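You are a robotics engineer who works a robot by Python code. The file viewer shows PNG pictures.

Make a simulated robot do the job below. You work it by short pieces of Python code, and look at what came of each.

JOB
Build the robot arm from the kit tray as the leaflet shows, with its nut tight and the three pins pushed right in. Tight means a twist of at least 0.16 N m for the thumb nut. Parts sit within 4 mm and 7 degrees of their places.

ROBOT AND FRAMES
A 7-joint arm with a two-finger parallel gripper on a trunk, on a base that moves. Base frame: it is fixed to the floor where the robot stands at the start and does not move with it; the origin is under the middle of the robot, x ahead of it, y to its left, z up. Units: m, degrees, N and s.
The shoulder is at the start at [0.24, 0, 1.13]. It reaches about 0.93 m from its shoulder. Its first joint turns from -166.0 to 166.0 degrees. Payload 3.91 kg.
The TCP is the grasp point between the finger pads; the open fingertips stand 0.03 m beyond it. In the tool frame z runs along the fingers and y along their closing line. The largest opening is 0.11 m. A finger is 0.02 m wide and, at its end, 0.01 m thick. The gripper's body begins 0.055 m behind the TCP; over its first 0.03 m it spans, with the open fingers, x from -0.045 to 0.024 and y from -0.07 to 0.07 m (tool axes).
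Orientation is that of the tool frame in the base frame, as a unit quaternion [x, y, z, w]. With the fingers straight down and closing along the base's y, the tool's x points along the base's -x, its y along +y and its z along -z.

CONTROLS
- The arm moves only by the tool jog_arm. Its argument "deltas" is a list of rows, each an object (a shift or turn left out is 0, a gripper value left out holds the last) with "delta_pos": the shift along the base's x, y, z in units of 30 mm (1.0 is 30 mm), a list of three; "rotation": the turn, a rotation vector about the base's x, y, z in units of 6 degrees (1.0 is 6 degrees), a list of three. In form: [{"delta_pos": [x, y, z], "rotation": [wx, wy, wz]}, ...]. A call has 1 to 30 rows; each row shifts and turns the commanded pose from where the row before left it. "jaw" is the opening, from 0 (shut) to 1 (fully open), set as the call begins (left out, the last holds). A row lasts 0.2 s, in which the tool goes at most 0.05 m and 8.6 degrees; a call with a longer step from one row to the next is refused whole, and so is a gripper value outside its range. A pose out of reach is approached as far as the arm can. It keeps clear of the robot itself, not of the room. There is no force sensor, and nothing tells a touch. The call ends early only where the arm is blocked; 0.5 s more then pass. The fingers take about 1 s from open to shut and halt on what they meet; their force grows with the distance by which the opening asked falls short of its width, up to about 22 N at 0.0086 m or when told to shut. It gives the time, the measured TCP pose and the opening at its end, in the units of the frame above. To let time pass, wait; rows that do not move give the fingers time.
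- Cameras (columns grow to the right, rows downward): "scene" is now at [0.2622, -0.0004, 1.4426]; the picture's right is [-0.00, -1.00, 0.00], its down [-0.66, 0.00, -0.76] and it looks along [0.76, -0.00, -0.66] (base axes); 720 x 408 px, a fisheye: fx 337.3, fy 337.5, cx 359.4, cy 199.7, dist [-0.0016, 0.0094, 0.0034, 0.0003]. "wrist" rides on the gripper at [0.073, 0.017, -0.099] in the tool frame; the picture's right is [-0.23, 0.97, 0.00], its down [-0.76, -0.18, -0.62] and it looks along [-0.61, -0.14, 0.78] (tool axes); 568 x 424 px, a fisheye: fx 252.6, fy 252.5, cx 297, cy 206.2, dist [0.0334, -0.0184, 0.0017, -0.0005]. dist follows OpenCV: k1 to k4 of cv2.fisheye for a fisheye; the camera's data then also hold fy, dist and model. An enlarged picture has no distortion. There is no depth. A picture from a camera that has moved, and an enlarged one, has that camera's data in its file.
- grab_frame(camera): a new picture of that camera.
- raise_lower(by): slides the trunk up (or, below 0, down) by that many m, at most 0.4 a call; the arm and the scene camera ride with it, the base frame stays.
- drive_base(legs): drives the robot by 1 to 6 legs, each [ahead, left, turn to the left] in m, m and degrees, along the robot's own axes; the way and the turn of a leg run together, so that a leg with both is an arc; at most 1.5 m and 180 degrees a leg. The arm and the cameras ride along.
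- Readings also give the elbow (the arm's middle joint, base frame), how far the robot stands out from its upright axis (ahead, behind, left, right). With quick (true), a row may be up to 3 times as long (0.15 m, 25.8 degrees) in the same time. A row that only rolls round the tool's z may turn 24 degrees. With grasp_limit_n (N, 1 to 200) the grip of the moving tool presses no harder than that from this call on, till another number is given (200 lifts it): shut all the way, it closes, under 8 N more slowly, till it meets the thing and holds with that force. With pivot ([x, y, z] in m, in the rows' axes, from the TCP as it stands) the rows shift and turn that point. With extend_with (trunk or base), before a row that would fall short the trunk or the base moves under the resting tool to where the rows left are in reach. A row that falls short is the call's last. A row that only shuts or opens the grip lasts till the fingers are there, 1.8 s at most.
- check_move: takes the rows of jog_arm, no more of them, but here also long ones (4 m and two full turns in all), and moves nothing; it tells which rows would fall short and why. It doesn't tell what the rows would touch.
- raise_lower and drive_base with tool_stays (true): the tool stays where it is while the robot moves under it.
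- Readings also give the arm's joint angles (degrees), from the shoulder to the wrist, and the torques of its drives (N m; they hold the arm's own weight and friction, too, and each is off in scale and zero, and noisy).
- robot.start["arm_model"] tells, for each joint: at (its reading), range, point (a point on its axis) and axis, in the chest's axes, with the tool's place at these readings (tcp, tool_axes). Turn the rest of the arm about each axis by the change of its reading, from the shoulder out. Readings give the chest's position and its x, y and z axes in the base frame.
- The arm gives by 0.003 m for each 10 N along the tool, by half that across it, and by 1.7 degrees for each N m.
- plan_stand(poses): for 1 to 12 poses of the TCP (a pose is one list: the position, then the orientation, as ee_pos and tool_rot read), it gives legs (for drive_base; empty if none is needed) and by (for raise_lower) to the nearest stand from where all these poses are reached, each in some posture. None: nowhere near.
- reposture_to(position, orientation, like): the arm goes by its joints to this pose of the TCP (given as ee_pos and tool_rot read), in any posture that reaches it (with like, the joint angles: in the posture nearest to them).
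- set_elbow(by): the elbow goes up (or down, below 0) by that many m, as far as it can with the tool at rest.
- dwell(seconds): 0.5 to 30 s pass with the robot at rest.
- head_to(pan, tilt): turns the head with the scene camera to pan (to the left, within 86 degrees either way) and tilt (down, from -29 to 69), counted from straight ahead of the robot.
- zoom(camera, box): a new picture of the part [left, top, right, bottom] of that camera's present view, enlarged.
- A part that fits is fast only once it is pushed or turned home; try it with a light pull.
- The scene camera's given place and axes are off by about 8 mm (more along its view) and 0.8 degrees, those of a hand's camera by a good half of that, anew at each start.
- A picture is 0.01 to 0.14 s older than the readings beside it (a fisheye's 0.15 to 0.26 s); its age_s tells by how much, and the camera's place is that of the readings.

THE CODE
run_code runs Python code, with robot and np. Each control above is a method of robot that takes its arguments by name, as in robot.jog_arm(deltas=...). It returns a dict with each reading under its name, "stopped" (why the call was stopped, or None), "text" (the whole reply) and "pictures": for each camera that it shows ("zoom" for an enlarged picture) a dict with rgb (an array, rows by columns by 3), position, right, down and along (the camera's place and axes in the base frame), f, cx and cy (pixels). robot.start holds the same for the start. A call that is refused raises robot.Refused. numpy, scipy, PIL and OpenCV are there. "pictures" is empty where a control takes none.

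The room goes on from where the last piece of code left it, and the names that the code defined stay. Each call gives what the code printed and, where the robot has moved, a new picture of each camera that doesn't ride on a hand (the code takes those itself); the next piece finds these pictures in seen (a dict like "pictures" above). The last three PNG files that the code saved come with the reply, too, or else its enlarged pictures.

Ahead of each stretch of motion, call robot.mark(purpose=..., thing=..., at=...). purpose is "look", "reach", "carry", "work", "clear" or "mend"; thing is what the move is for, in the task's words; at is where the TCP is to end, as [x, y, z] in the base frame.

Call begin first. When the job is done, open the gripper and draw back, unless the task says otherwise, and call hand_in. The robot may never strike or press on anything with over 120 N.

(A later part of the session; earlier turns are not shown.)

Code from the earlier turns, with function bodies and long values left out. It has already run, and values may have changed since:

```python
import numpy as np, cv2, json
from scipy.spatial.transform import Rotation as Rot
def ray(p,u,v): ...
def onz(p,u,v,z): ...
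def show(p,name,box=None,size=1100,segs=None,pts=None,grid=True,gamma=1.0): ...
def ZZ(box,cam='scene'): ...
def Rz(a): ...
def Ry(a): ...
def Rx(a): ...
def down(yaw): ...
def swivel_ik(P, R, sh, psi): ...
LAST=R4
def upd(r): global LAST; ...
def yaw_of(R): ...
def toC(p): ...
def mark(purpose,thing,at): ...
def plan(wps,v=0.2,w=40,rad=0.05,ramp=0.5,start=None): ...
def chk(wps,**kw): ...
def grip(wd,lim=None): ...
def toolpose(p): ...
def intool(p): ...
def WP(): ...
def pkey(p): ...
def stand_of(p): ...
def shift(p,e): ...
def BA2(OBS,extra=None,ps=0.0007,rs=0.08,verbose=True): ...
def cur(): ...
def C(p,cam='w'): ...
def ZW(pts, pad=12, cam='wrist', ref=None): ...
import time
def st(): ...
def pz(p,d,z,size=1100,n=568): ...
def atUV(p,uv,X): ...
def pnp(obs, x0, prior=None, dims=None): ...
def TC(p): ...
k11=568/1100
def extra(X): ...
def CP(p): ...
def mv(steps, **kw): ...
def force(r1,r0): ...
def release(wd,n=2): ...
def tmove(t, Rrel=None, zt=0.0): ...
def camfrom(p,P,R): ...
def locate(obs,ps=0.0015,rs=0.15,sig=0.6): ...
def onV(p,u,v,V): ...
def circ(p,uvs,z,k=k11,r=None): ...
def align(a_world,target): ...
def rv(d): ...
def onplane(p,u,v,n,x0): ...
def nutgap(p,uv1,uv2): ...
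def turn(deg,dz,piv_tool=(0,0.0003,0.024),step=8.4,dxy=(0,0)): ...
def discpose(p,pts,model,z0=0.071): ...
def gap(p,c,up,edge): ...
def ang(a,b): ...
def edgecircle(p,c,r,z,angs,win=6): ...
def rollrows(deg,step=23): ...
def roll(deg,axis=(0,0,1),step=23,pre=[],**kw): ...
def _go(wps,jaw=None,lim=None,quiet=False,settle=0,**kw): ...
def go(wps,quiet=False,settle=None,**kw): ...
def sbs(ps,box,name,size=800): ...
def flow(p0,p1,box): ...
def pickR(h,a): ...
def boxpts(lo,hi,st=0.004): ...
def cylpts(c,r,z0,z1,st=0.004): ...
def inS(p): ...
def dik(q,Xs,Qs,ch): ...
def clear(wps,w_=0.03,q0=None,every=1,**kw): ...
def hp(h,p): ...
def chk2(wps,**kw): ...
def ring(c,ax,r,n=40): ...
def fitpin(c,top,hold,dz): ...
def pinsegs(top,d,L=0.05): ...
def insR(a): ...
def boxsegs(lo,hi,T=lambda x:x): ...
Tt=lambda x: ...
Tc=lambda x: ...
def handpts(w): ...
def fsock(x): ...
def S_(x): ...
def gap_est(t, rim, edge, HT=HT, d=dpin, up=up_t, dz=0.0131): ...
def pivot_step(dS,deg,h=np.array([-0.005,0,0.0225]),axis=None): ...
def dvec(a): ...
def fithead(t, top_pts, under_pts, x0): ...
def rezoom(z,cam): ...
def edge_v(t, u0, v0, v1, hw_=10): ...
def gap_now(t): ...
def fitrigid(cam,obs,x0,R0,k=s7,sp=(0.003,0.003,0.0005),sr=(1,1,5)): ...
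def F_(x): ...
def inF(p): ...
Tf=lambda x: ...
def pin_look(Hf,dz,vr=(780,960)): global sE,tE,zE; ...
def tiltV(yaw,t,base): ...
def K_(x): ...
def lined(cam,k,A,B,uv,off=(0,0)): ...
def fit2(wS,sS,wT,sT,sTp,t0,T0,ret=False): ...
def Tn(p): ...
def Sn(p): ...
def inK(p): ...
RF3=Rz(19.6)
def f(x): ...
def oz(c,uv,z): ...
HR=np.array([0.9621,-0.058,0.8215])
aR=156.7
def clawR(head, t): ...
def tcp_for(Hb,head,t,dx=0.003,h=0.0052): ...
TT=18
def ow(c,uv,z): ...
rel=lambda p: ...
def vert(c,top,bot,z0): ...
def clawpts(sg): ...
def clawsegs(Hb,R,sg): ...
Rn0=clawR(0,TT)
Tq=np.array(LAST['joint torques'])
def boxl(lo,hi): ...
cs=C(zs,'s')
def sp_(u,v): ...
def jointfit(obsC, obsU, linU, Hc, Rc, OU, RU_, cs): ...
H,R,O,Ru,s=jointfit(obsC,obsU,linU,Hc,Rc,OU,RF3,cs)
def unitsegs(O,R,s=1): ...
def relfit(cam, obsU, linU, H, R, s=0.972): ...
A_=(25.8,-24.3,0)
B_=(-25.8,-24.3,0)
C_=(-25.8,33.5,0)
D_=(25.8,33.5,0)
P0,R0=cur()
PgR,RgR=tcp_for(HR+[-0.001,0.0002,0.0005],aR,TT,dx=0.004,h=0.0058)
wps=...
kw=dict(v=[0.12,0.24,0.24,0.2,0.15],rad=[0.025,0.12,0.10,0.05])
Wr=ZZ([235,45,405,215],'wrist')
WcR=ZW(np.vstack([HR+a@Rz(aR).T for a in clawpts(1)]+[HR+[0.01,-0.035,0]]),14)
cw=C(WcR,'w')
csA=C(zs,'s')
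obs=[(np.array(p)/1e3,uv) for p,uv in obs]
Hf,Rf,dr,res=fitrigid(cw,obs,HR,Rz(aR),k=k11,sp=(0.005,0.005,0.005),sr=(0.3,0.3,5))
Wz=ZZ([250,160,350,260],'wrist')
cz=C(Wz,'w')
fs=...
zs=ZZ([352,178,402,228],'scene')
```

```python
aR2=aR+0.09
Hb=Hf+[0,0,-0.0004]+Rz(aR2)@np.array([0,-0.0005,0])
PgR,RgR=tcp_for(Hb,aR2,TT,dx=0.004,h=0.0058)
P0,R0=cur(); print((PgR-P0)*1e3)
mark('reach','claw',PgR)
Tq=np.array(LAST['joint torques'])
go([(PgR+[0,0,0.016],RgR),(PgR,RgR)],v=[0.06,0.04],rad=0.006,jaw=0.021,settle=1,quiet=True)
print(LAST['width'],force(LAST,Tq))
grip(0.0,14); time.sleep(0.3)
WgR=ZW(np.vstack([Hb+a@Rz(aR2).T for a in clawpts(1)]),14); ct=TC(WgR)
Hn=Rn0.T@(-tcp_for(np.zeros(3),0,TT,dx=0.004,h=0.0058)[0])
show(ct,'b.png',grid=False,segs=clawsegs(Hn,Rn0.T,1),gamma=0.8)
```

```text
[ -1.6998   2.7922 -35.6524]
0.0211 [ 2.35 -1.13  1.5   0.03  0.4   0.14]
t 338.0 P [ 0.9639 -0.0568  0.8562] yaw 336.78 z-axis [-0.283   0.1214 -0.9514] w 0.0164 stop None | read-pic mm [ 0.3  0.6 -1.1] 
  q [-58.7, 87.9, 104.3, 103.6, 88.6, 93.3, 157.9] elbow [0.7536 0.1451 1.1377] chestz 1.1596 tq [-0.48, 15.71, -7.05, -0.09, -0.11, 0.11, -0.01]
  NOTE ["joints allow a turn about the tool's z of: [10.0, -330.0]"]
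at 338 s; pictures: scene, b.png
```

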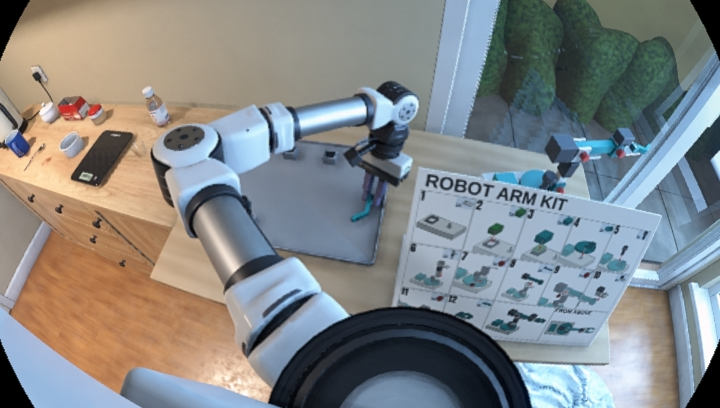

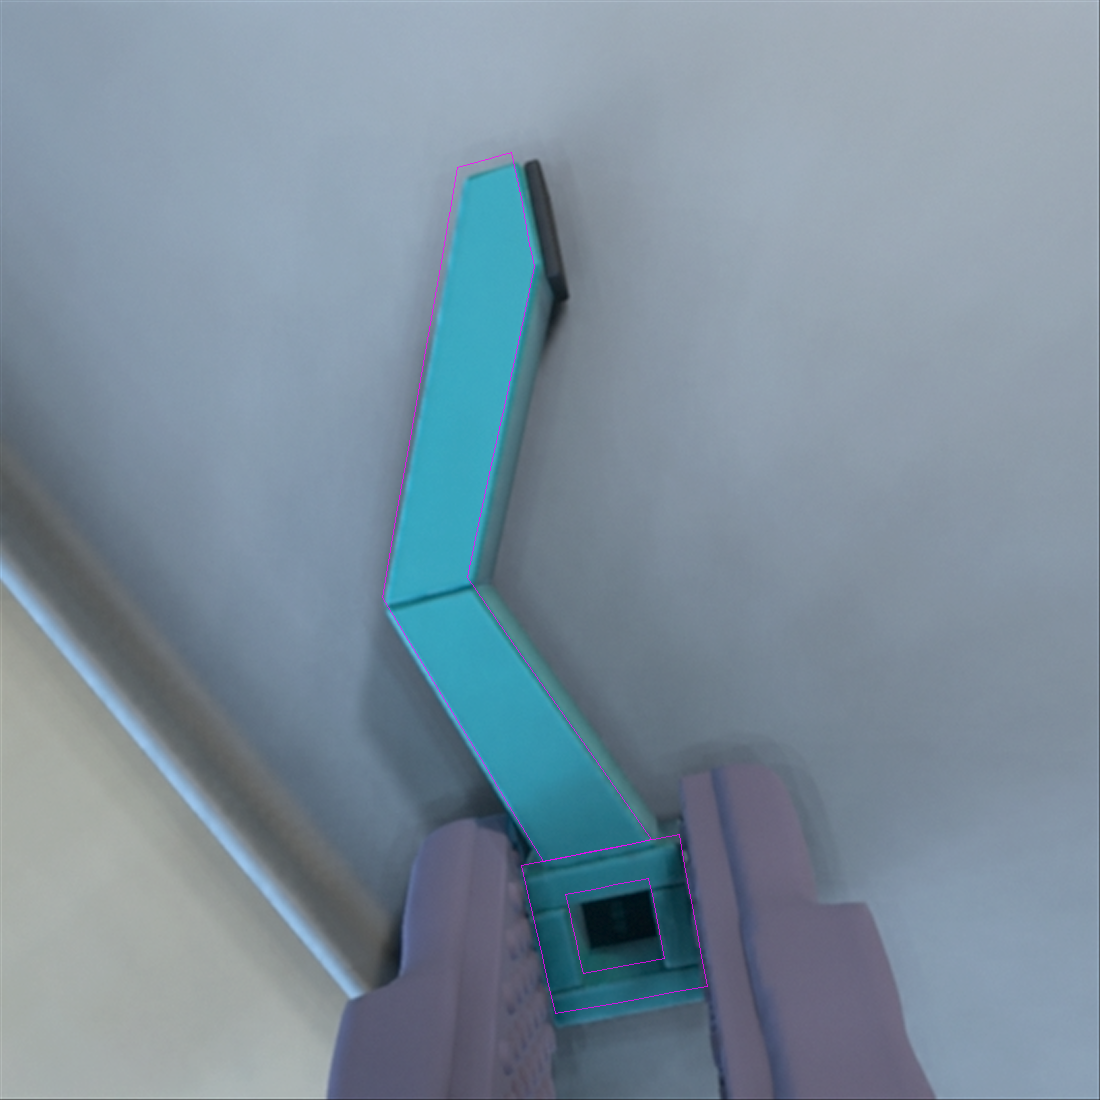

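```python
obs=[((-8.1,8.1,13),(557,1025)),((-8.1,-8.1,13),(708,999)),((8.1,-8.1,13),(683,842)),((8.1,8.1,13),(523,871)),((36,15.4,13),(386,607)),((36,7,13),(472,586)),((68.2,0,13),(465,177)),((68.2,-4.8,13),(518,162)),((60,-4.8,13),(538,270))]
obs=[(np.array(p)/1e3,uv) for p,uv in obs]
HtR,RtR,dr,res=fitrigid(ct,obs,Hn,Rn0.T,k=k11,sp=(0.003,0.0005,0.002),sr=(1,1,1)); print(HtR*1e3,dr,res,(RtR.T@(HtR-Hn)*1e3).round(2))
print((cur()[1]@RtR).round(3))
# the unit as fitted at the first claw (O,Ru,s), and its shift since then in the scene view
print('unit shift px',flow(cs,csA,[160,255,300,360]))
Rpl=Rz(-70.2)@RtR.T
pb=O+s*Ru@np.array([14.45,0,0])/1e3; pb[2]=O[2]+0.001
Ppl=pb-Rpl@HtR; print(pb,Ppl)
P0,R0=cur()
HELD=np.vstack([HtR+(a+[0,0,dz])@RtR.T for a in clawpts(1) for dz in (0,-0.013)])
wps=[(P0+[0,0.002,0.06],R0),(np.array([0.985,-0.04,0.99]),clawR(-190,16)),(np.array([1.015,-0.13,1.095]),clawR(-150,12)),(np.array([1.055,-0.40,1.11]),clawR(-100,14)),(Ppl+K_([-4,8,70]),Rpl),(Ppl+[0,0,0.023],Rpl)]
kw=dict(v=[0.15,0.2,0.24,0.24,0.22,0.1],rad=[0.03,0.05,0.10,0.12,0.035])
print(chk2(wps,**kw)); clear(wps,0.0164,**kw)
```

```text
[-6.2484  0.1428 33.1466] [-0.3785 -0.8165  0.1494] [-0.4 -1.5  1.5 -2.2 -1.2  1.8  0.4  3.4 -0.1 -1.7 -1.  -0.2 -0.9  0.3  0.5  0.2  0.9 -0.3] [-0.98 -0.15  0.86]
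[[-0.917 -0.398 -0.016]
 [ 0.398 -0.917  0.001]
 [-0.015 -0.006  1.   ]]
unit shift px [ 5.8859 -2.9287]
[ 1.1258 -0.6253  1.0004] [ 1.1241 -0.6209  1.0338]
(25, 'every row is in reach')
0 [ 0.964 -0.057  0.856] [-59.  88. 104. 104.  89.  93. 158.] E [0.76 0.15 1.14] er0.000 [('fing-rim', 6), ('held-rim', 16), ('box-rim', 62)]
1 [ 0.964 -0.057  0.862] [-59.  88. 104. 104.  88.  94. 158.] E [0.75 0.15 1.14] er0.000 [('fing-rim', 7), ('held-rim', 16), ('box-rim', 68)]
2 [ 0.964 -0.056  0.879] [-59.  90. 102. 105.  87.  95. 157.] E [0.75 0.15 1.15] er0.000 [('fing-rim', 17), ('held-rim', 22), ('box-rim', 85)]
3 [ 0.965 -0.055  0.907] [-60.  92. 100. 106.  84.  97. 158.] E [0.75 0.15 1.16] er0.000 [('fing-rim', 44), ('held-rim', 45)]
4 [ 0.971 -0.05   0.942] [-60.  94.  96. 105.  80.  99. 155.] E [0.75 0.15 1.18] er0.000 [('fing-rim', 79), ('held-rim', 79)]
5 [ 0.982 -0.047  0.979] [-61.  96.  93. 102.  76. 100. 150.] E [0.75 0.15 1.2 ] er0.000 []
6 [ 0.989 -0.056  1.005] [-60.  98.  90. 101.  73. 101. 143.] E [0.75 0.15 1.21] er0.000 []
7 [ 0.995 -0.071  1.026] [-59.  99.  88. 100.  70. 100. 134.] E [0.75 0.14 1.22] er0.000 []
8 [ 1.002 -0.09   1.048] [-57. 101.  87.  99.  67. 100. 125.] E [0.76 0.13 1.23] er0.000 []
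9 [ 1.008 -0.112  1.066] [-55. 103.  86.  98.  65.  98. 115.] E [0.77 0.13 1.24] er0.000 [('held-leaflet', 92)]
10 [ 1.014 -0.138  1.081] [-53. 105.  85.  98.  63.  96. 105.] E [0.78 0.11 1.25] er0.000 [('held-leaflet', 96)]
11 [ 1.02  -0.171  1.092] [-50. 106.  85.  96.  61.  94.  95.] E [0.79 0.1  1.26] er0.000 []
12 [ 1.027 -0.211  1.099] [-46. 108.  86.  95.  59.  91.  84.] E [0.8  0.08 1.27] er0.000 []
13 [ 1.033 -0.255  1.102] [-41. 109.  87.  93.  59.  88.  73.] E [0.82 0.05 1.28] er0.000 []
14 [ 1.04  -0.299  1.104] [-35. 110.  88.  91.  58.  85.  63.] E [0.84 0.02 1.28] er0.000 [('held-beam', 64), ('fing-beam', 92)]
15 [ 1.048 -0.342  1.106] [-30. 111.  90.  88.  58.  82.  53.] E [ 0.85 -0.01  1.29] er0.000 [('held-beam', 46), ('fing-beam', 67), ('held-column', 76)]
16 [ 1.056 -0.385  1.107] [-24. 112.  92.  84.  58.  80.  43.] E [ 0.86 -0.04  1.29] er0.000 [('held-beam', 48), ('held-column', 55), ('fing-beam', 57)]
17 [ 1.065 -0.427  1.108] [-17. 112.  95.  80.  59.  78.  36.] E [ 0.87 -0.08  1.29] er0.000 [('held-beam', 54), ('held-column', 56), ('fing-beam', 56)]
18 [ 1.076 -0.469  1.108] [-11. 112.  97.  74.  60.  76.  30.] E [ 0.87 -0.11  1.29] er0.000 [('held-unit', 45), ('held-beam', 59), ('held-column', 61)]
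19 [ 1.087 -0.511  1.107] [ -4. 111.  99.  67.  61.  75.  24.] E [ 0.88 -0.15  1.29] er0.000 [('held-unit', 30), ('fing-unit', 56), ('held-beam', 56)]
20 [ 1.099 -0.552  1.106] [  4. 110. 101.  58.  62.  75.  20.] E [ 0.88 -0.2   1.28] er0.000 [('held-unit', 31), ('fing-unit', 37), ('held-beam', 57)]
21 [ 1.111 -0.593  1.104] [ 12. 108. 103.  46.  63.  75.  16.] E [ 0.87 -0.25  1.26] er0.000 [('held-unit', 30), ('fing-unit', 32), ('held-beam', 56)]
22 [ 1.119 -0.615  1.089] [ 17. 106. 105.  39.  64.  75.  16.] E [ 0.86 -0.28  1.25] er0.000 [('held-unit', 17), ('fing-unit', 21), ('held-beam', 46)]
23 [ 1.122 -0.619  1.072] [ 18. 104. 105.  38.  64.  74.  16.] E [ 0.86 -0.28  1.24] er0.000 [('held-unit', 11), ('fing-unit', 15), ('held-beam', 34)]
24 [ 1.124 -0.62   1.061] [ 18. 103. 106.  37.  65.  73.  16.] E [ 0.86 -0.29  1.23] er0.000 [('held-unit', 13), ('fing-unit', 13), ('held-beam', 29)]
25 [ 1.124 -0.621  1.057] [ 19. 103. 106.  37.  65.  73.  17.] E [ 0.86 -0.29  1.23] er0.000 [('held-unit', 11), ('fing-unit', 12), ('held-beam', 28)]
at 338 s; pictures: scene
```

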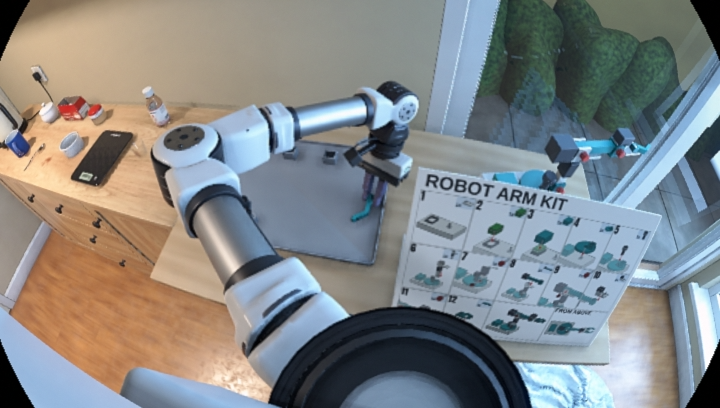

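```python
mark('carry','claw',Ppl)
go(wps,**kw)
Tq=np.array(LAST['joint torques'])
P0,R0=cur(); Hc=P0+R0@HtR; Rc=R0@RtR
Wk=ZZ([245,105,395,255],'wrist'); ck=C(Wk,'w'); show(ck,'a.png',grid=False,gamma=0.9)
Wk2=ZZ([274,146,344,216],'wrist'); ck2=C(Wk2,'w'); show(ck2,'b.png',grid=False,gamma=0.8)
zs=ZZ([595,115,665,185],'scene'); csB=C(zs,'s'); show(csB,'c.png',box=[150,180,610,470],grid=True)
```

```text
t 343.7 P [ 1.1271 -0.6226  1.0574] yaw 109.89 z-axis [ 0.1092 -0.3047 -0.9462] w 0.0164 stop None | read-pic mm [ 0.7  2.2 -0.4] 
  q [18.5, 100.9, 101.0, 35.5, 69.3, 74.4, 17.3] elbow [ 0.8617 -0.2897  1.2237] chestz 1.1645 tq [-0.64, 24.53, -5.02, -2.21, -0.17, -0.43, -0.05]
  NOTE ["joints allow a turn about the tool's z of: [150.0, -190.0]"]
  rows 25 err mm [ 3.  -1.7  0.6] deg [-0.19  0.32 -0.18]
at 344 s; pictures: scene, a.png, b.png, c.png
```

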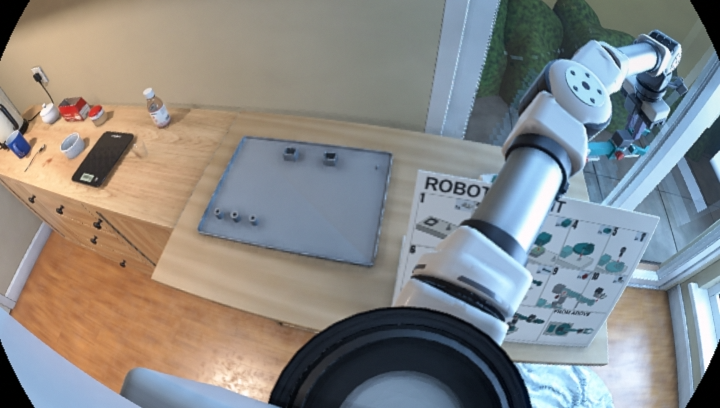

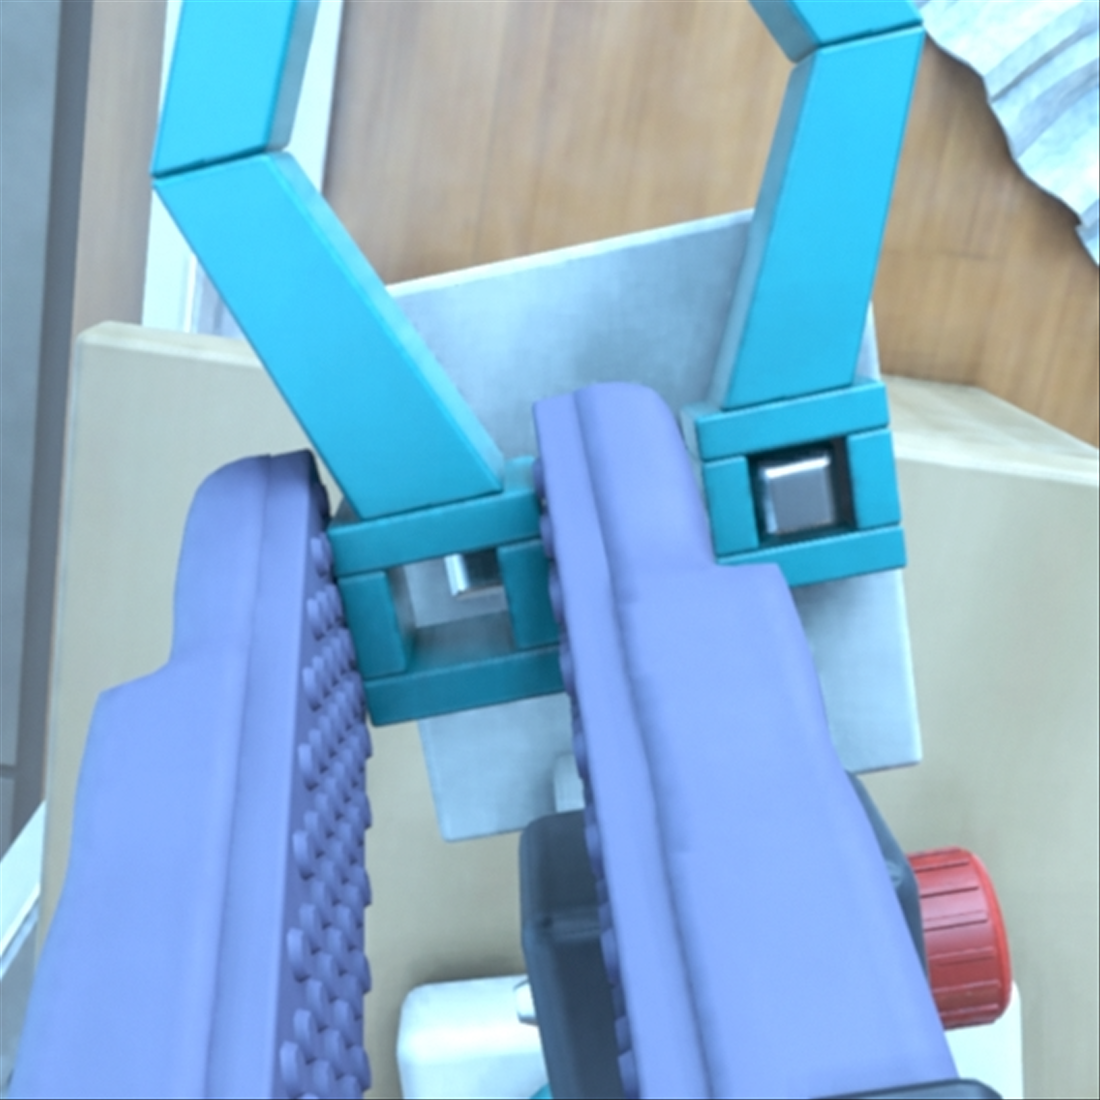

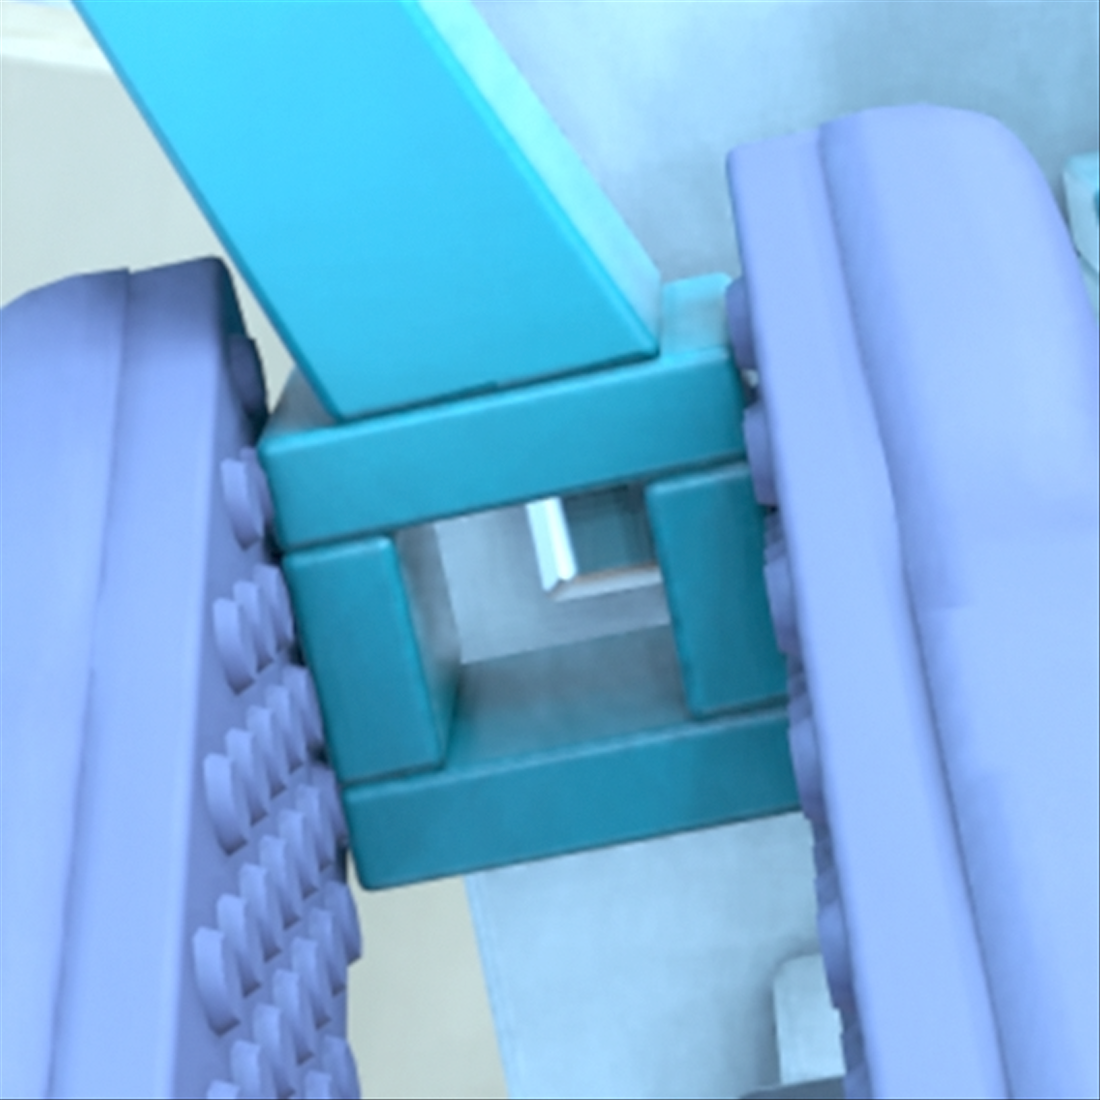

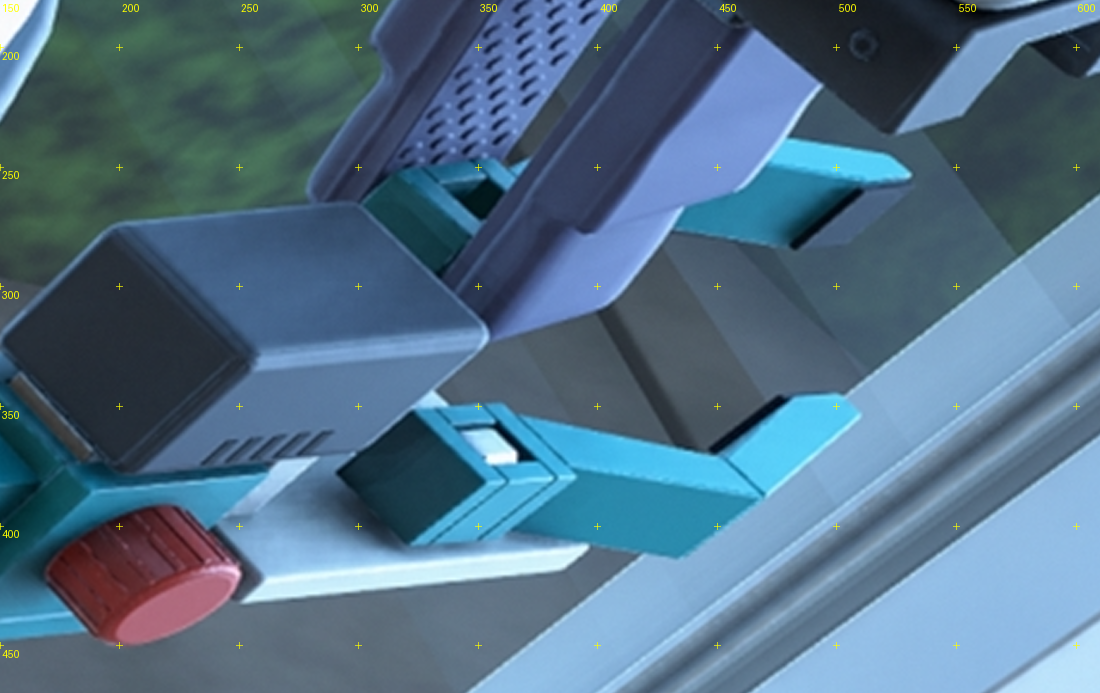

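```python
def sq_(u,v): return (150+u/2.3913,180+v/2.3913)
c1=lambda p:np.array([-14.05+p[1],-p[0],p[2]])/0.972
obsC=[(csB,1,p,sq_(*uv)) for p,uv in [((-8.1,8.1,13),(409,167)),((68.2,0,13),(895,155)),((68.2,-4.8,13),(912,176))]]
obsC+=[(ck2,k11,p,uv) for p,uv in [((-4.25,4.25,13),(443,766)),((-4.25,-4.25,13),(694,717)),((4.25,4.25,13),(394,529)),((4.25,-4.25,13),(645,481)),((-4.25,4.25,0),(462,664)),((-8.1,8.1,13),(361,892)),((8.1,8.1,13),(258,438))]]
obsC+=[(ck,k11,p,uv) for p,uv in [((36,15.4,13),(151,177)),((36,7,13),(272,150))]]
obsU=[(csB,1,c1(p),sq_(*uv)) for p,uv in [((-8.1,8.1,13),(413,409)),((-8.1,-8.1,13),(486,481)),((-8.1,-8.1,0),(411,546)),((-8.1,8.1,0),(337,473)),((8.1,-8.1,13),(576,477)),((8.1,8.1,13),(501,403)),((36,-15.4,13),(765,496)),((68.2,0,13),(862,414)),((68.2,4.8,13),(843,394))]]
obsU+=[(ck,k11,c1(p),uv) for p,uv in [((-8.1,-8.1,13),(906,566)),((8.1,-8.1,13),(887,379)),((8.1,8.1,13),(694,417))]]
obsU+=[(ck,k11,D_,(443,842)),(ck,k11,C_,(922,764)),(ck2,k11,(18.4,3.9,11.2),(548,603))]
linU=[(ck,k11,A_,B_,(388,288)),(ck,k11,A_,B_,(752,210)),(ck,k11,A_,D_,(416,722)),(ck,k11,B_,C_,(877,340))]
H2,R2_,O2,Ru2,s2=jointfit(obsC,obsU,linU,Hc,Rc,O,RF3,csB)
pg=O2+s2*Ru2@np.array([14.45,0,0])/1e3
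print('peg base - hub bottom (U3,V3,z) mm',((pg-H2)@RF3*1e3).round(2),'rot',np.degrees(Rot.from_matrix(Ru2@Rz(-90)@R2_.T).as_rotvec()).round(2))
pg=O2+s2*Ru2@np.array([14.45,0,12])/1e3
print('peg top - hub bottom (U3,V3,z) mm',((pg-H2)@RF3*1e3).round(2))
sg=unitsegs(O2,Ru2,s2)+clawsegs(H2,R2_,1)+clawsegs(O2+Ru2@np.array([-0.01405,0,0]),Ru2@Rz(-90),-1)
show(ck,'a.png',grid=False,segs=sg); show(ck2,'b.png',grid=False,segs=sg)
```

```text
x [ 0.22  0.03  1.05  0.51 -0.96 -0.29  0.6  -0.87  2.18  2.66 -0.29  0.4  -3.44  9.04 -2.08]
res [-1.6 -0.6 -1.4  0.8  2.   0.6  1.6 -0.5 -2.2  2.3  1.6 -0.3  0.   0.5  0.1  0.7 -0.5 -1.9  2.2  0.6 -1.  -2.  -5.1 -1.1 -1.2  1.1 -1.4  2.1 -1.2
 -1.5  0.8 -1.7 -0.8  0.2 -0.2  0.4 -0.   0.9  3.5 -0.8  1.5 -1.5 -2.2 -2.6 -4.3  0.8 -0.7  1.   0.4  5.7  4.9  1.2  0.6 -5.4 -4.3 -3.1 -0.3  0. ]
peg base - hub bottom (U3,V3,z) mm [ -2.07   1.73 -23.15] rot [2.34 0.34 0.68]
peg top - hub bottom (U3,V3,z) mm [ -2.3    1.24 -11.58]
at 344 s; pictures: a.png, b.png
```

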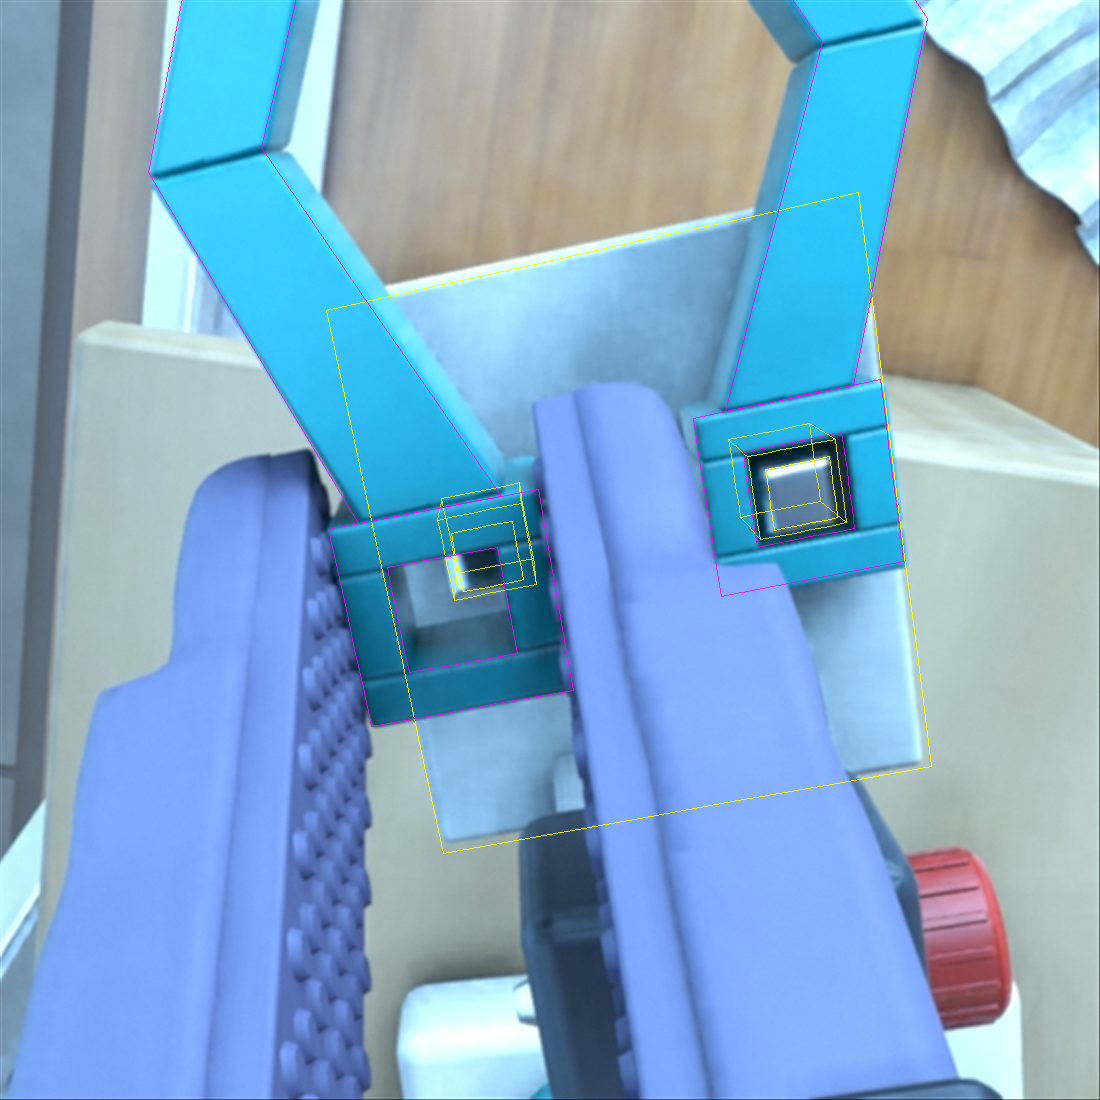

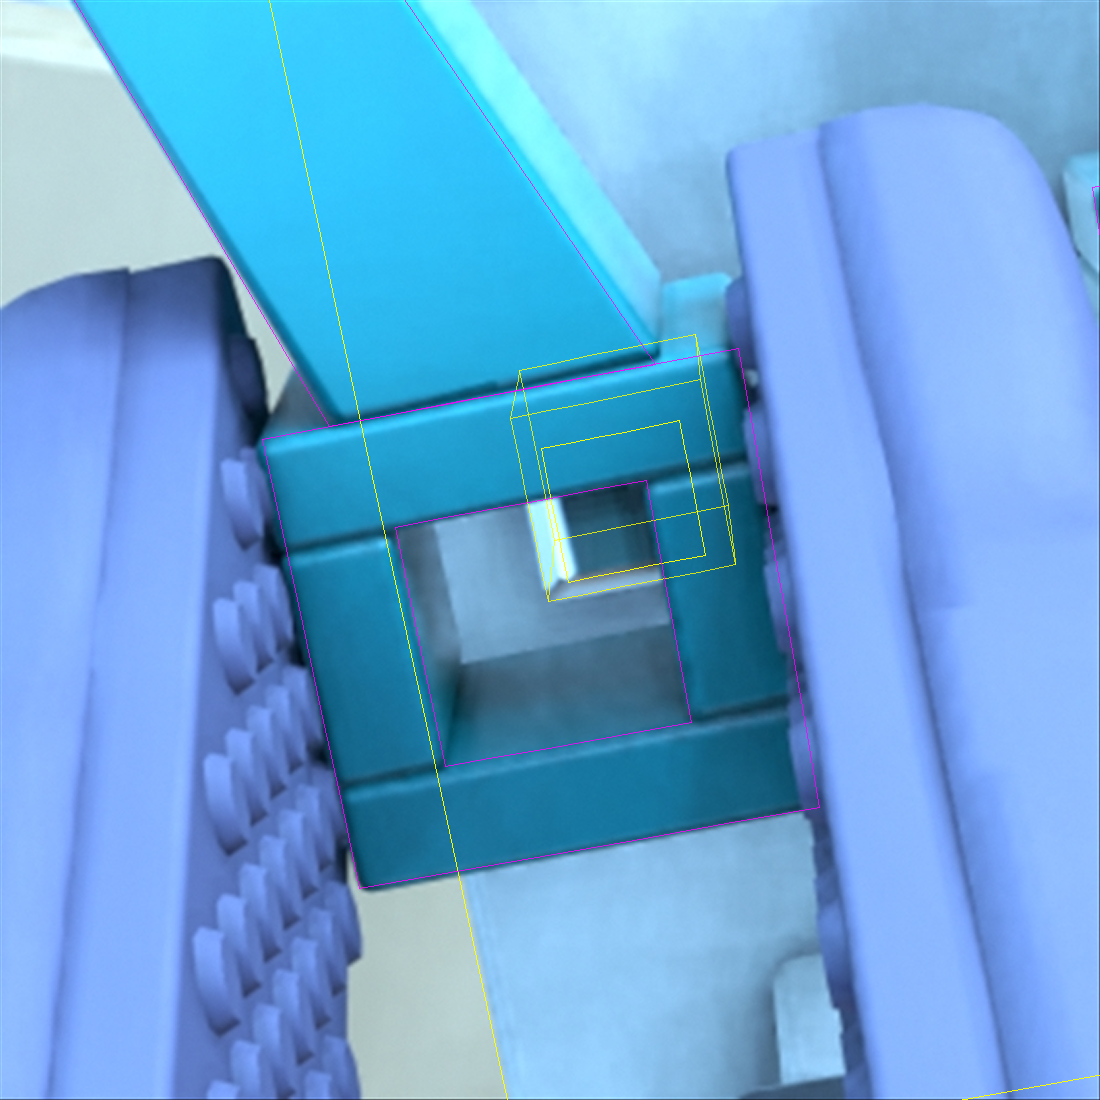

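```python
tk=TC(Wk)
for uv in ((655,392),(672,408),(690,465),(705,520),(717,560),(779,565),(533,405),(576,392)):
    o,d=ray(tk,uv[0]*k11,uv[1]*k11)
    print(uv,[((o+d*(x-o[0])/d[0])*1e3).round(1)[1:] for x in (0.0093,0.004,-0.004)])
o,d=ray(tk,694*k11,417*k11)
# first hub's inner face and the held hub's sides in the tool frame
Pk,Rk=cur()
for nm,Hh,Rh_ in (('first',O2+Ru2@np.array([-0.01405,0,0]),Ru2@Rz(-90)),('held',H2,R2_)):
    print(nm,[((Hh+Rh_@np.array(p)/1e3-Pk)@Rk*1e3).round(1) for p in ((8.1,8.1,13),(-8.1,8.1,13),(8.1,-8.1,13),(-8.1,-8.1,13))])
```

```text
(655, 392) [array([18.2, 27.6]), array([18.8, 37.9]), array([19.7, 53.3])]
(672, 408) [array([19.1, 24.6]), array([19.7, 34.6]), array([20.8, 49.6])]
(690, 465) [array([19.2, 15.8]), array([19.9, 25. ]), array([20.9, 38.9])]
(705, 520) [array([19.1,  8.3]), array([19.8, 16.8]), array([20.8, 29.7])]
(717, 560) [array([19.1,  3.2]), array([19.8, 11.4]), array([20.9, 23.6])]
(779, 565) [array([22.7,  1.4]), array([23.7,  9.3]), array([25.3, 21.3])]
(533, 405) [array([ 9. , 29.6]), array([ 8.8, 40. ]), array([ 8.5, 55.7])]
(576, 392) [array([12.4, 30.3]), array([12.5, 40.7]), array([12.6, 56.5])]
first [array([-2.8, 22.1, 44.8]), array([-17.9,  22.2,  38.9]), array([-2.9, 38.3, 45.1]), array([-18. ,  38.4,  39.2])]
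held [array([ 6.1, -7.9, 22.4]), array([-9.2, -8.1, 17.2]), array([ 5.9,  8.3, 22.6]), array([-9.4,  8.1, 17.3])]
at 344 s; pictures: none, as the robot has not moved
```

```python
P0,R0=cur(); dl=K_([-2.0,1.5,0])
mark('carry','claw',P0+dl+[0,0,-0.0232])
mv([(dl+[0,0,-0.005],[0,0,0.6]),(dl+[0,0,-0.0155],[0,0,0.6])],v=[0.03,0.02],rad=0.002)
print(force(LAST,Tq))
Wk3=ZZ([245,105,395,255],'wrist'); ck3=C(Wk3,'w'); 
Wk4=ZZ([290,130,380,220],'wrist'); ck4=C(Wk4,'w'); show(ck4,'a.png',grid=False,gamma=0.8)
zs=ZZ([595,115,665,185],'scene'); csC=C(zs,'s'); show(csC,'c.png',box=[150,180,610,470],grid=True)
print('motor',flow(csB,csC,[160,280,290,370]),'first claw tip',flow(csB,csC,[440,335,520,400]),'first hub',flow(csB,csC,[310,355,390,410]))
print('creep A->B: motor',flow(csA,csB,[160,280,290,370]),'tip',flow(csA,csB,[440,335,520,400]),'hub',flow(csA,csB,[310,355,390,410]))
```

```text
t 345.8 P [ 1.124  -0.6218  1.0407] yaw 110.40 z-axis [ 0.123  -0.3025 -0.9452] w 0.0164 stop None | read-pic mm [ 0.4  2.  -2. ] 
  q [16.6, 100.2, 101.7, 39.8, 70.2, 71.9, 14.7] elbow [ 0.8701 -0.2765  1.2218] chestz 1.1645 tq [-0.91, 24.35, -5.45, -2.26, -0.09, -0.34, -0.02]
  NOTE ["joints allow a turn about the tool's z of: [150.0, -190.0]"]
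  rows 7 err mm [-0.7  0.  -1.2] deg [ 0.08 -0.67 -0.09]
[ 0.13 -0.54 -0.15 -0.    0.01  0.03]
motor [-1.882 -1.737] first claw tip [-0.7256 -4.207 ] first hub [-0.6046 -3.2474]
creep A->B: motor [-12.0634  10.9381] tip [-14.054   10.9127] hub [-13.1366  10.8308]
at 346 s; pictures: scene, a.png, c.png
```

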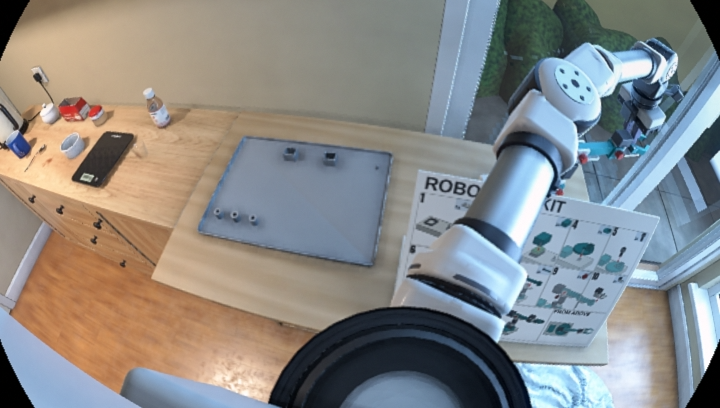

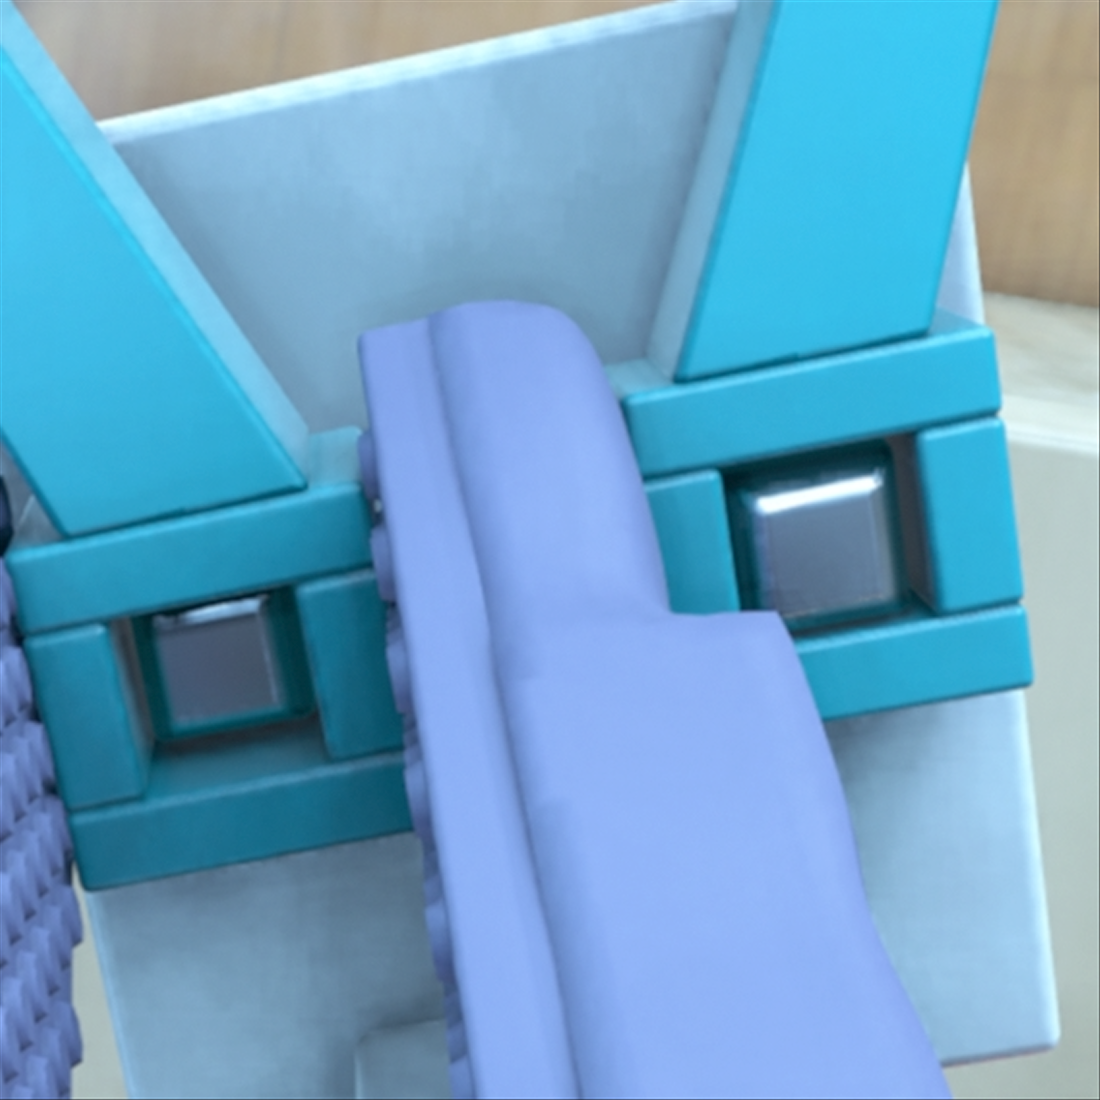

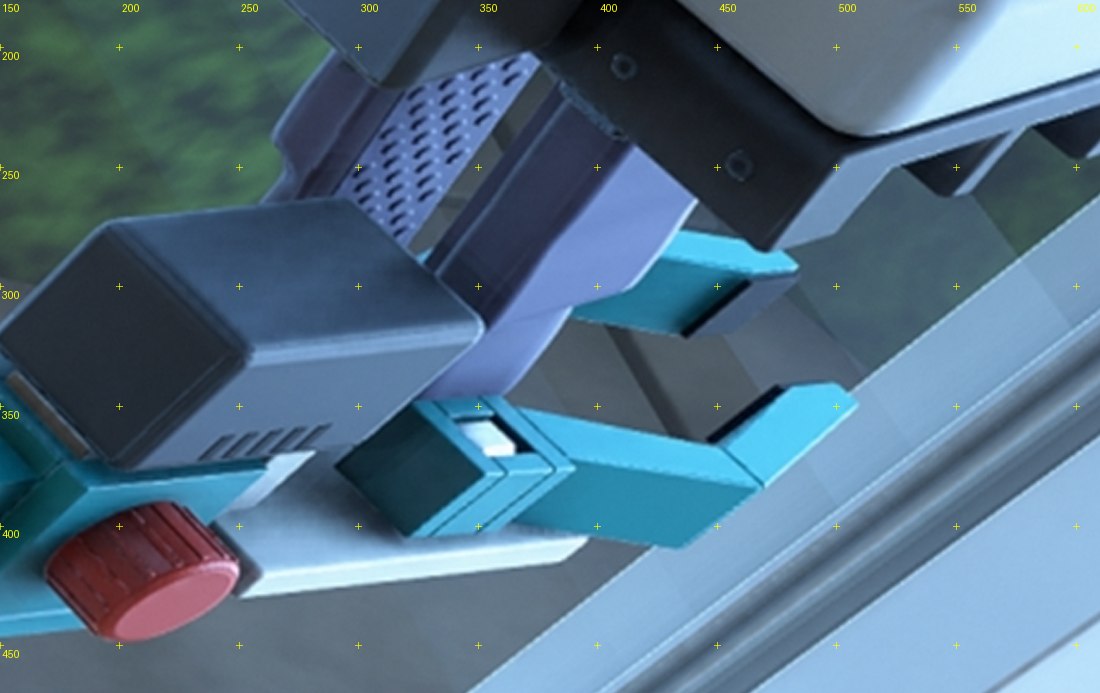

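```python
t4=TC(Wk4); t3=TC(Wk3); show(ck3,'a.png',grid=False,gamma=0.8)
obs=[((8.1,8.1,13),(621,397)),((8.1,-8.1,13),(994,327)),((-8.1,-8.1,13),(1034,685)),((4.25,4.25,13),(720,468)),((4.25,-4.25,13),(917,430)),((-4.25,-4.25,13),(937,615)),((8.1,8.1,0),(603,367))]
obs=[(np.array(p)/1e3,uv) for p,uv in obs]
H1n=HtR+RtR@np.array([0,-0.028,-0.0076])
H1,R1,dr,res=fitrigid(t4,obs,H1n,RtR,k=k11,sp=(0.003,0.003,0.003),sr=(2,2,2)); print((RtR.T@(H1-HtR)*1e3).round(2),dr,res)
print([((H1+R1@np.array(p)/1e3)*1e3).round(1) for p in ((8.1,8.1,13),(-8.1,8.1,13),(8.1,8.1,0))])
obs=[((8.1,8.1,13),(4,552)),((-8.1,8.1,13),(87,891)),((4.25,4.25,13),(106,620)),((4.25,-4.25,13),(296,583)),((-4.25,-4.25,13),(331,759)),((-4.25,4.25,13),(146,797))]
obs=[(np.array(p)/1e3,uv) for p,uv in obs]
H0,R0_,dr,res=fitrigid(t4,obs,HtR,RtR,k=k11,sp=(0.003,0.003,0.003),sr=(.5,.5,.5)); print((RtR.T@(H0-HtR)*1e3).round(2),dr,res)
zs=ZZ([612,138,652,178],'scene'); csD=C(zs,'s'); show(csD,'b.png',box=[120,100,620,450],grid=False,gamma=0.8)
```

```text
[  0.2  -28.04  -2.74] [-0.5705 -2.9339  0.0262] [ 0.9  0.4 -0.6 -0.1  0.7 -0.6  1.  -1.6 -2.5  0.6  0.6  1.9 -0.2 -0.7]
[array([ 5.3, 20. , 26.7]), array([-9.7, 19.8, 20.7]), array([ 0.5, 20.2, 38.8])]
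[ 0.35 -0.05  1.65] [ 0.3386  0.1783 -0.6626] [ 0.6  1.1 -2.4 -0.6  1.5 -1.2 -1.8 -1.8  0.2  2.7  2.  -0.1]
at 346 s; pictures: a.png, b.png
```

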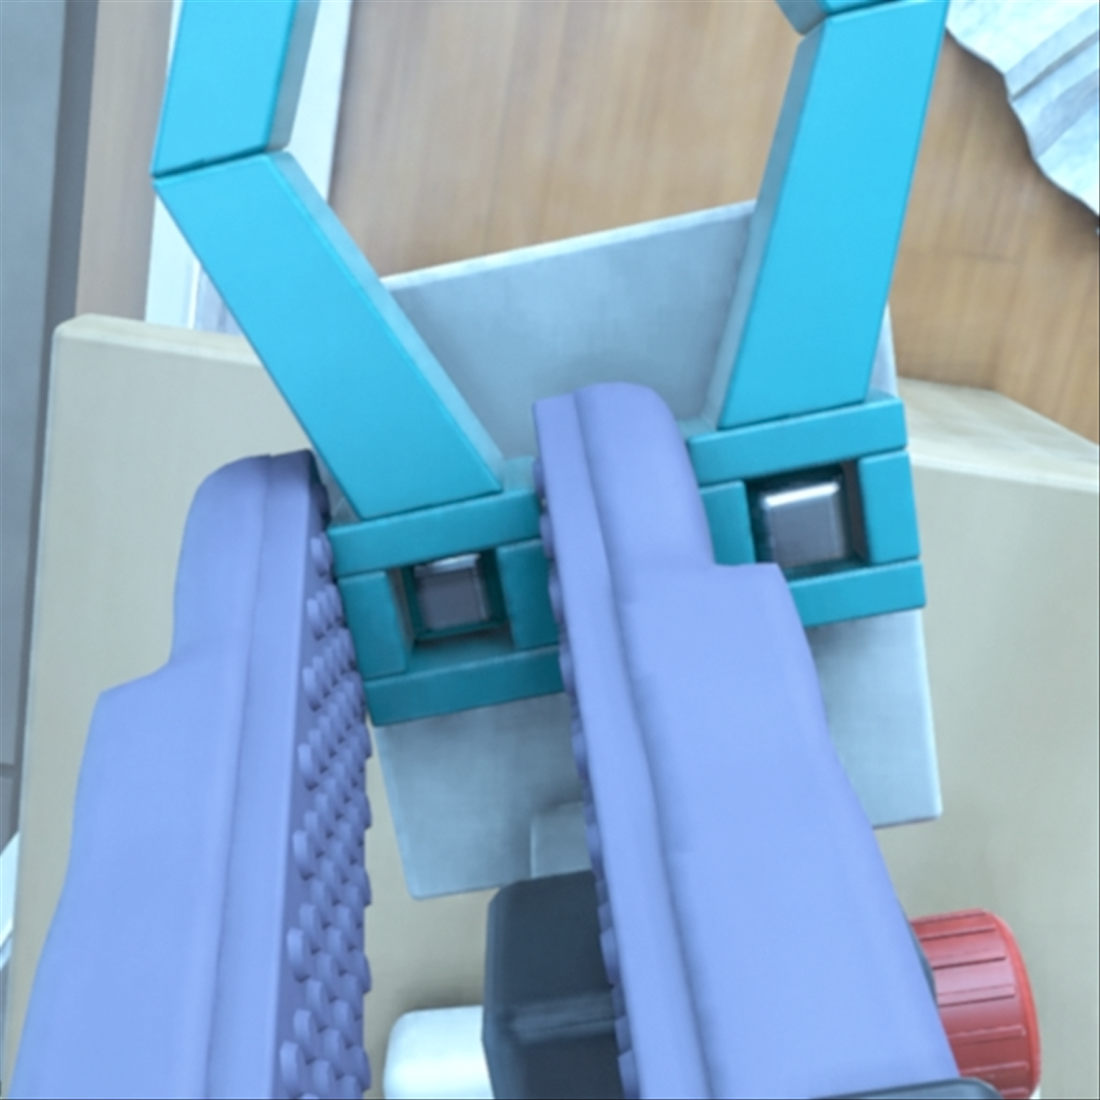

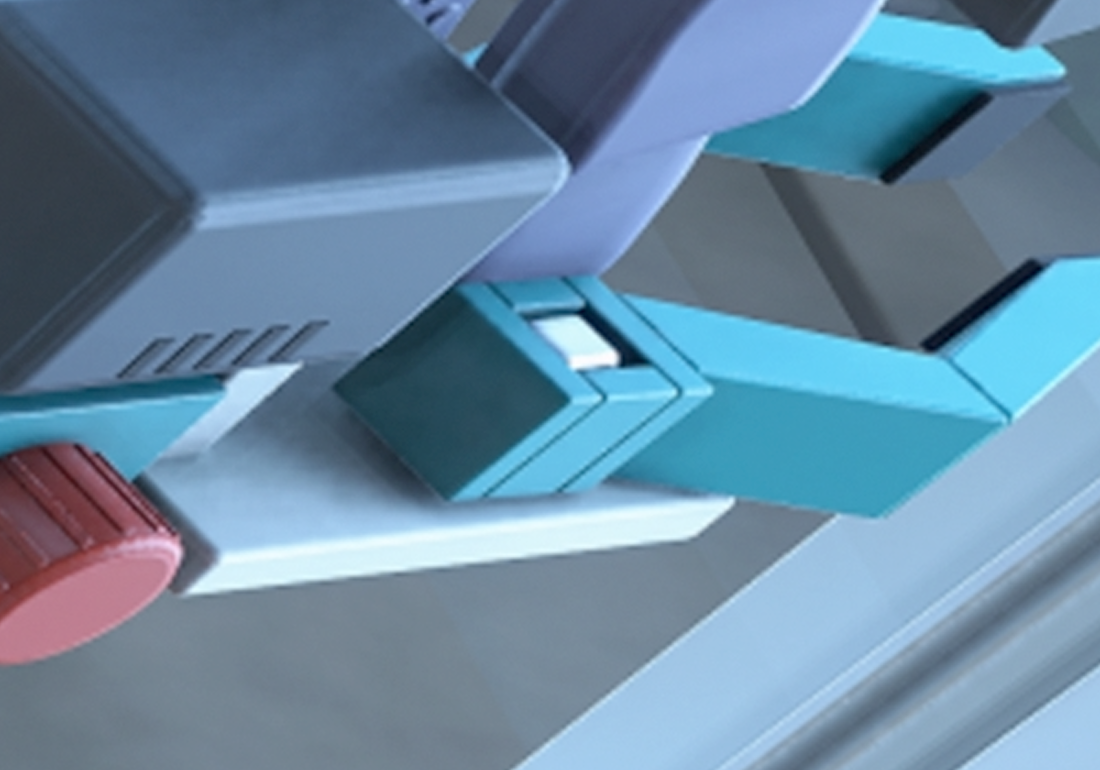

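```python
P0,R0=cur()
mark('work','claw',P0+[0,0,-0.0088])
mv([(K_([0.25,0,-8.8]),None)],v=0.015)
print(force(LAST,Tq))
Wk5=ZZ([245,105,395,255],'wrist'); ck5=C(Wk5,'w'); 
Wk6=ZZ([290,130,380,220],'wrist'); ck6=C(Wk6,'w'); show(ck6,'a.png',grid=False,gamma=0.8)
zs=ZZ([612,138,652,178],'scene'); csE=C(zs,'s'); show(csE,'b.png',box=[120,100,620,450],grid=False,gamma=0.8)
print('motor',flow(csD,csE,[130,130,330,270]),'first hub',flow(csD,csE,[290,235,440,325]),'pin',flow(csD,csE,[90,305,200,400]))
```

```text
t 347.7 P [ 1.1248 -0.6211  1.0332] yaw 110.30 z-axis [ 0.1224 -0.3033 -0.945 ] w 0.0164 stop None | read-pic mm [-0.3 -0.3 -0.6] 
  q [16.4, 99.7, 101.9, 40.3, 70.5, 71.2, 14.6] elbow [ 0.8688 -0.2789  1.2186] chestz 1.1646 tq [-1.18, 22.83, -4.51, -2.2, 0.02, 0.21, -0.02]
  NOTE ["joints allow a turn about the tool's z of: [150.0, -190.0]"]
  rows 6 err mm [0.6 0.7 1.3] deg [-0.03  0.01 -0.09]
[ 0.78 -1.79  1.71 -0.16 -0.03  0.02]
motor [-1.4535  3.5991] first hub [-5.5174  5.9508] pin [-1.8788  3.2058]
at 348 s; pictures: scene, a.png, b.png
```

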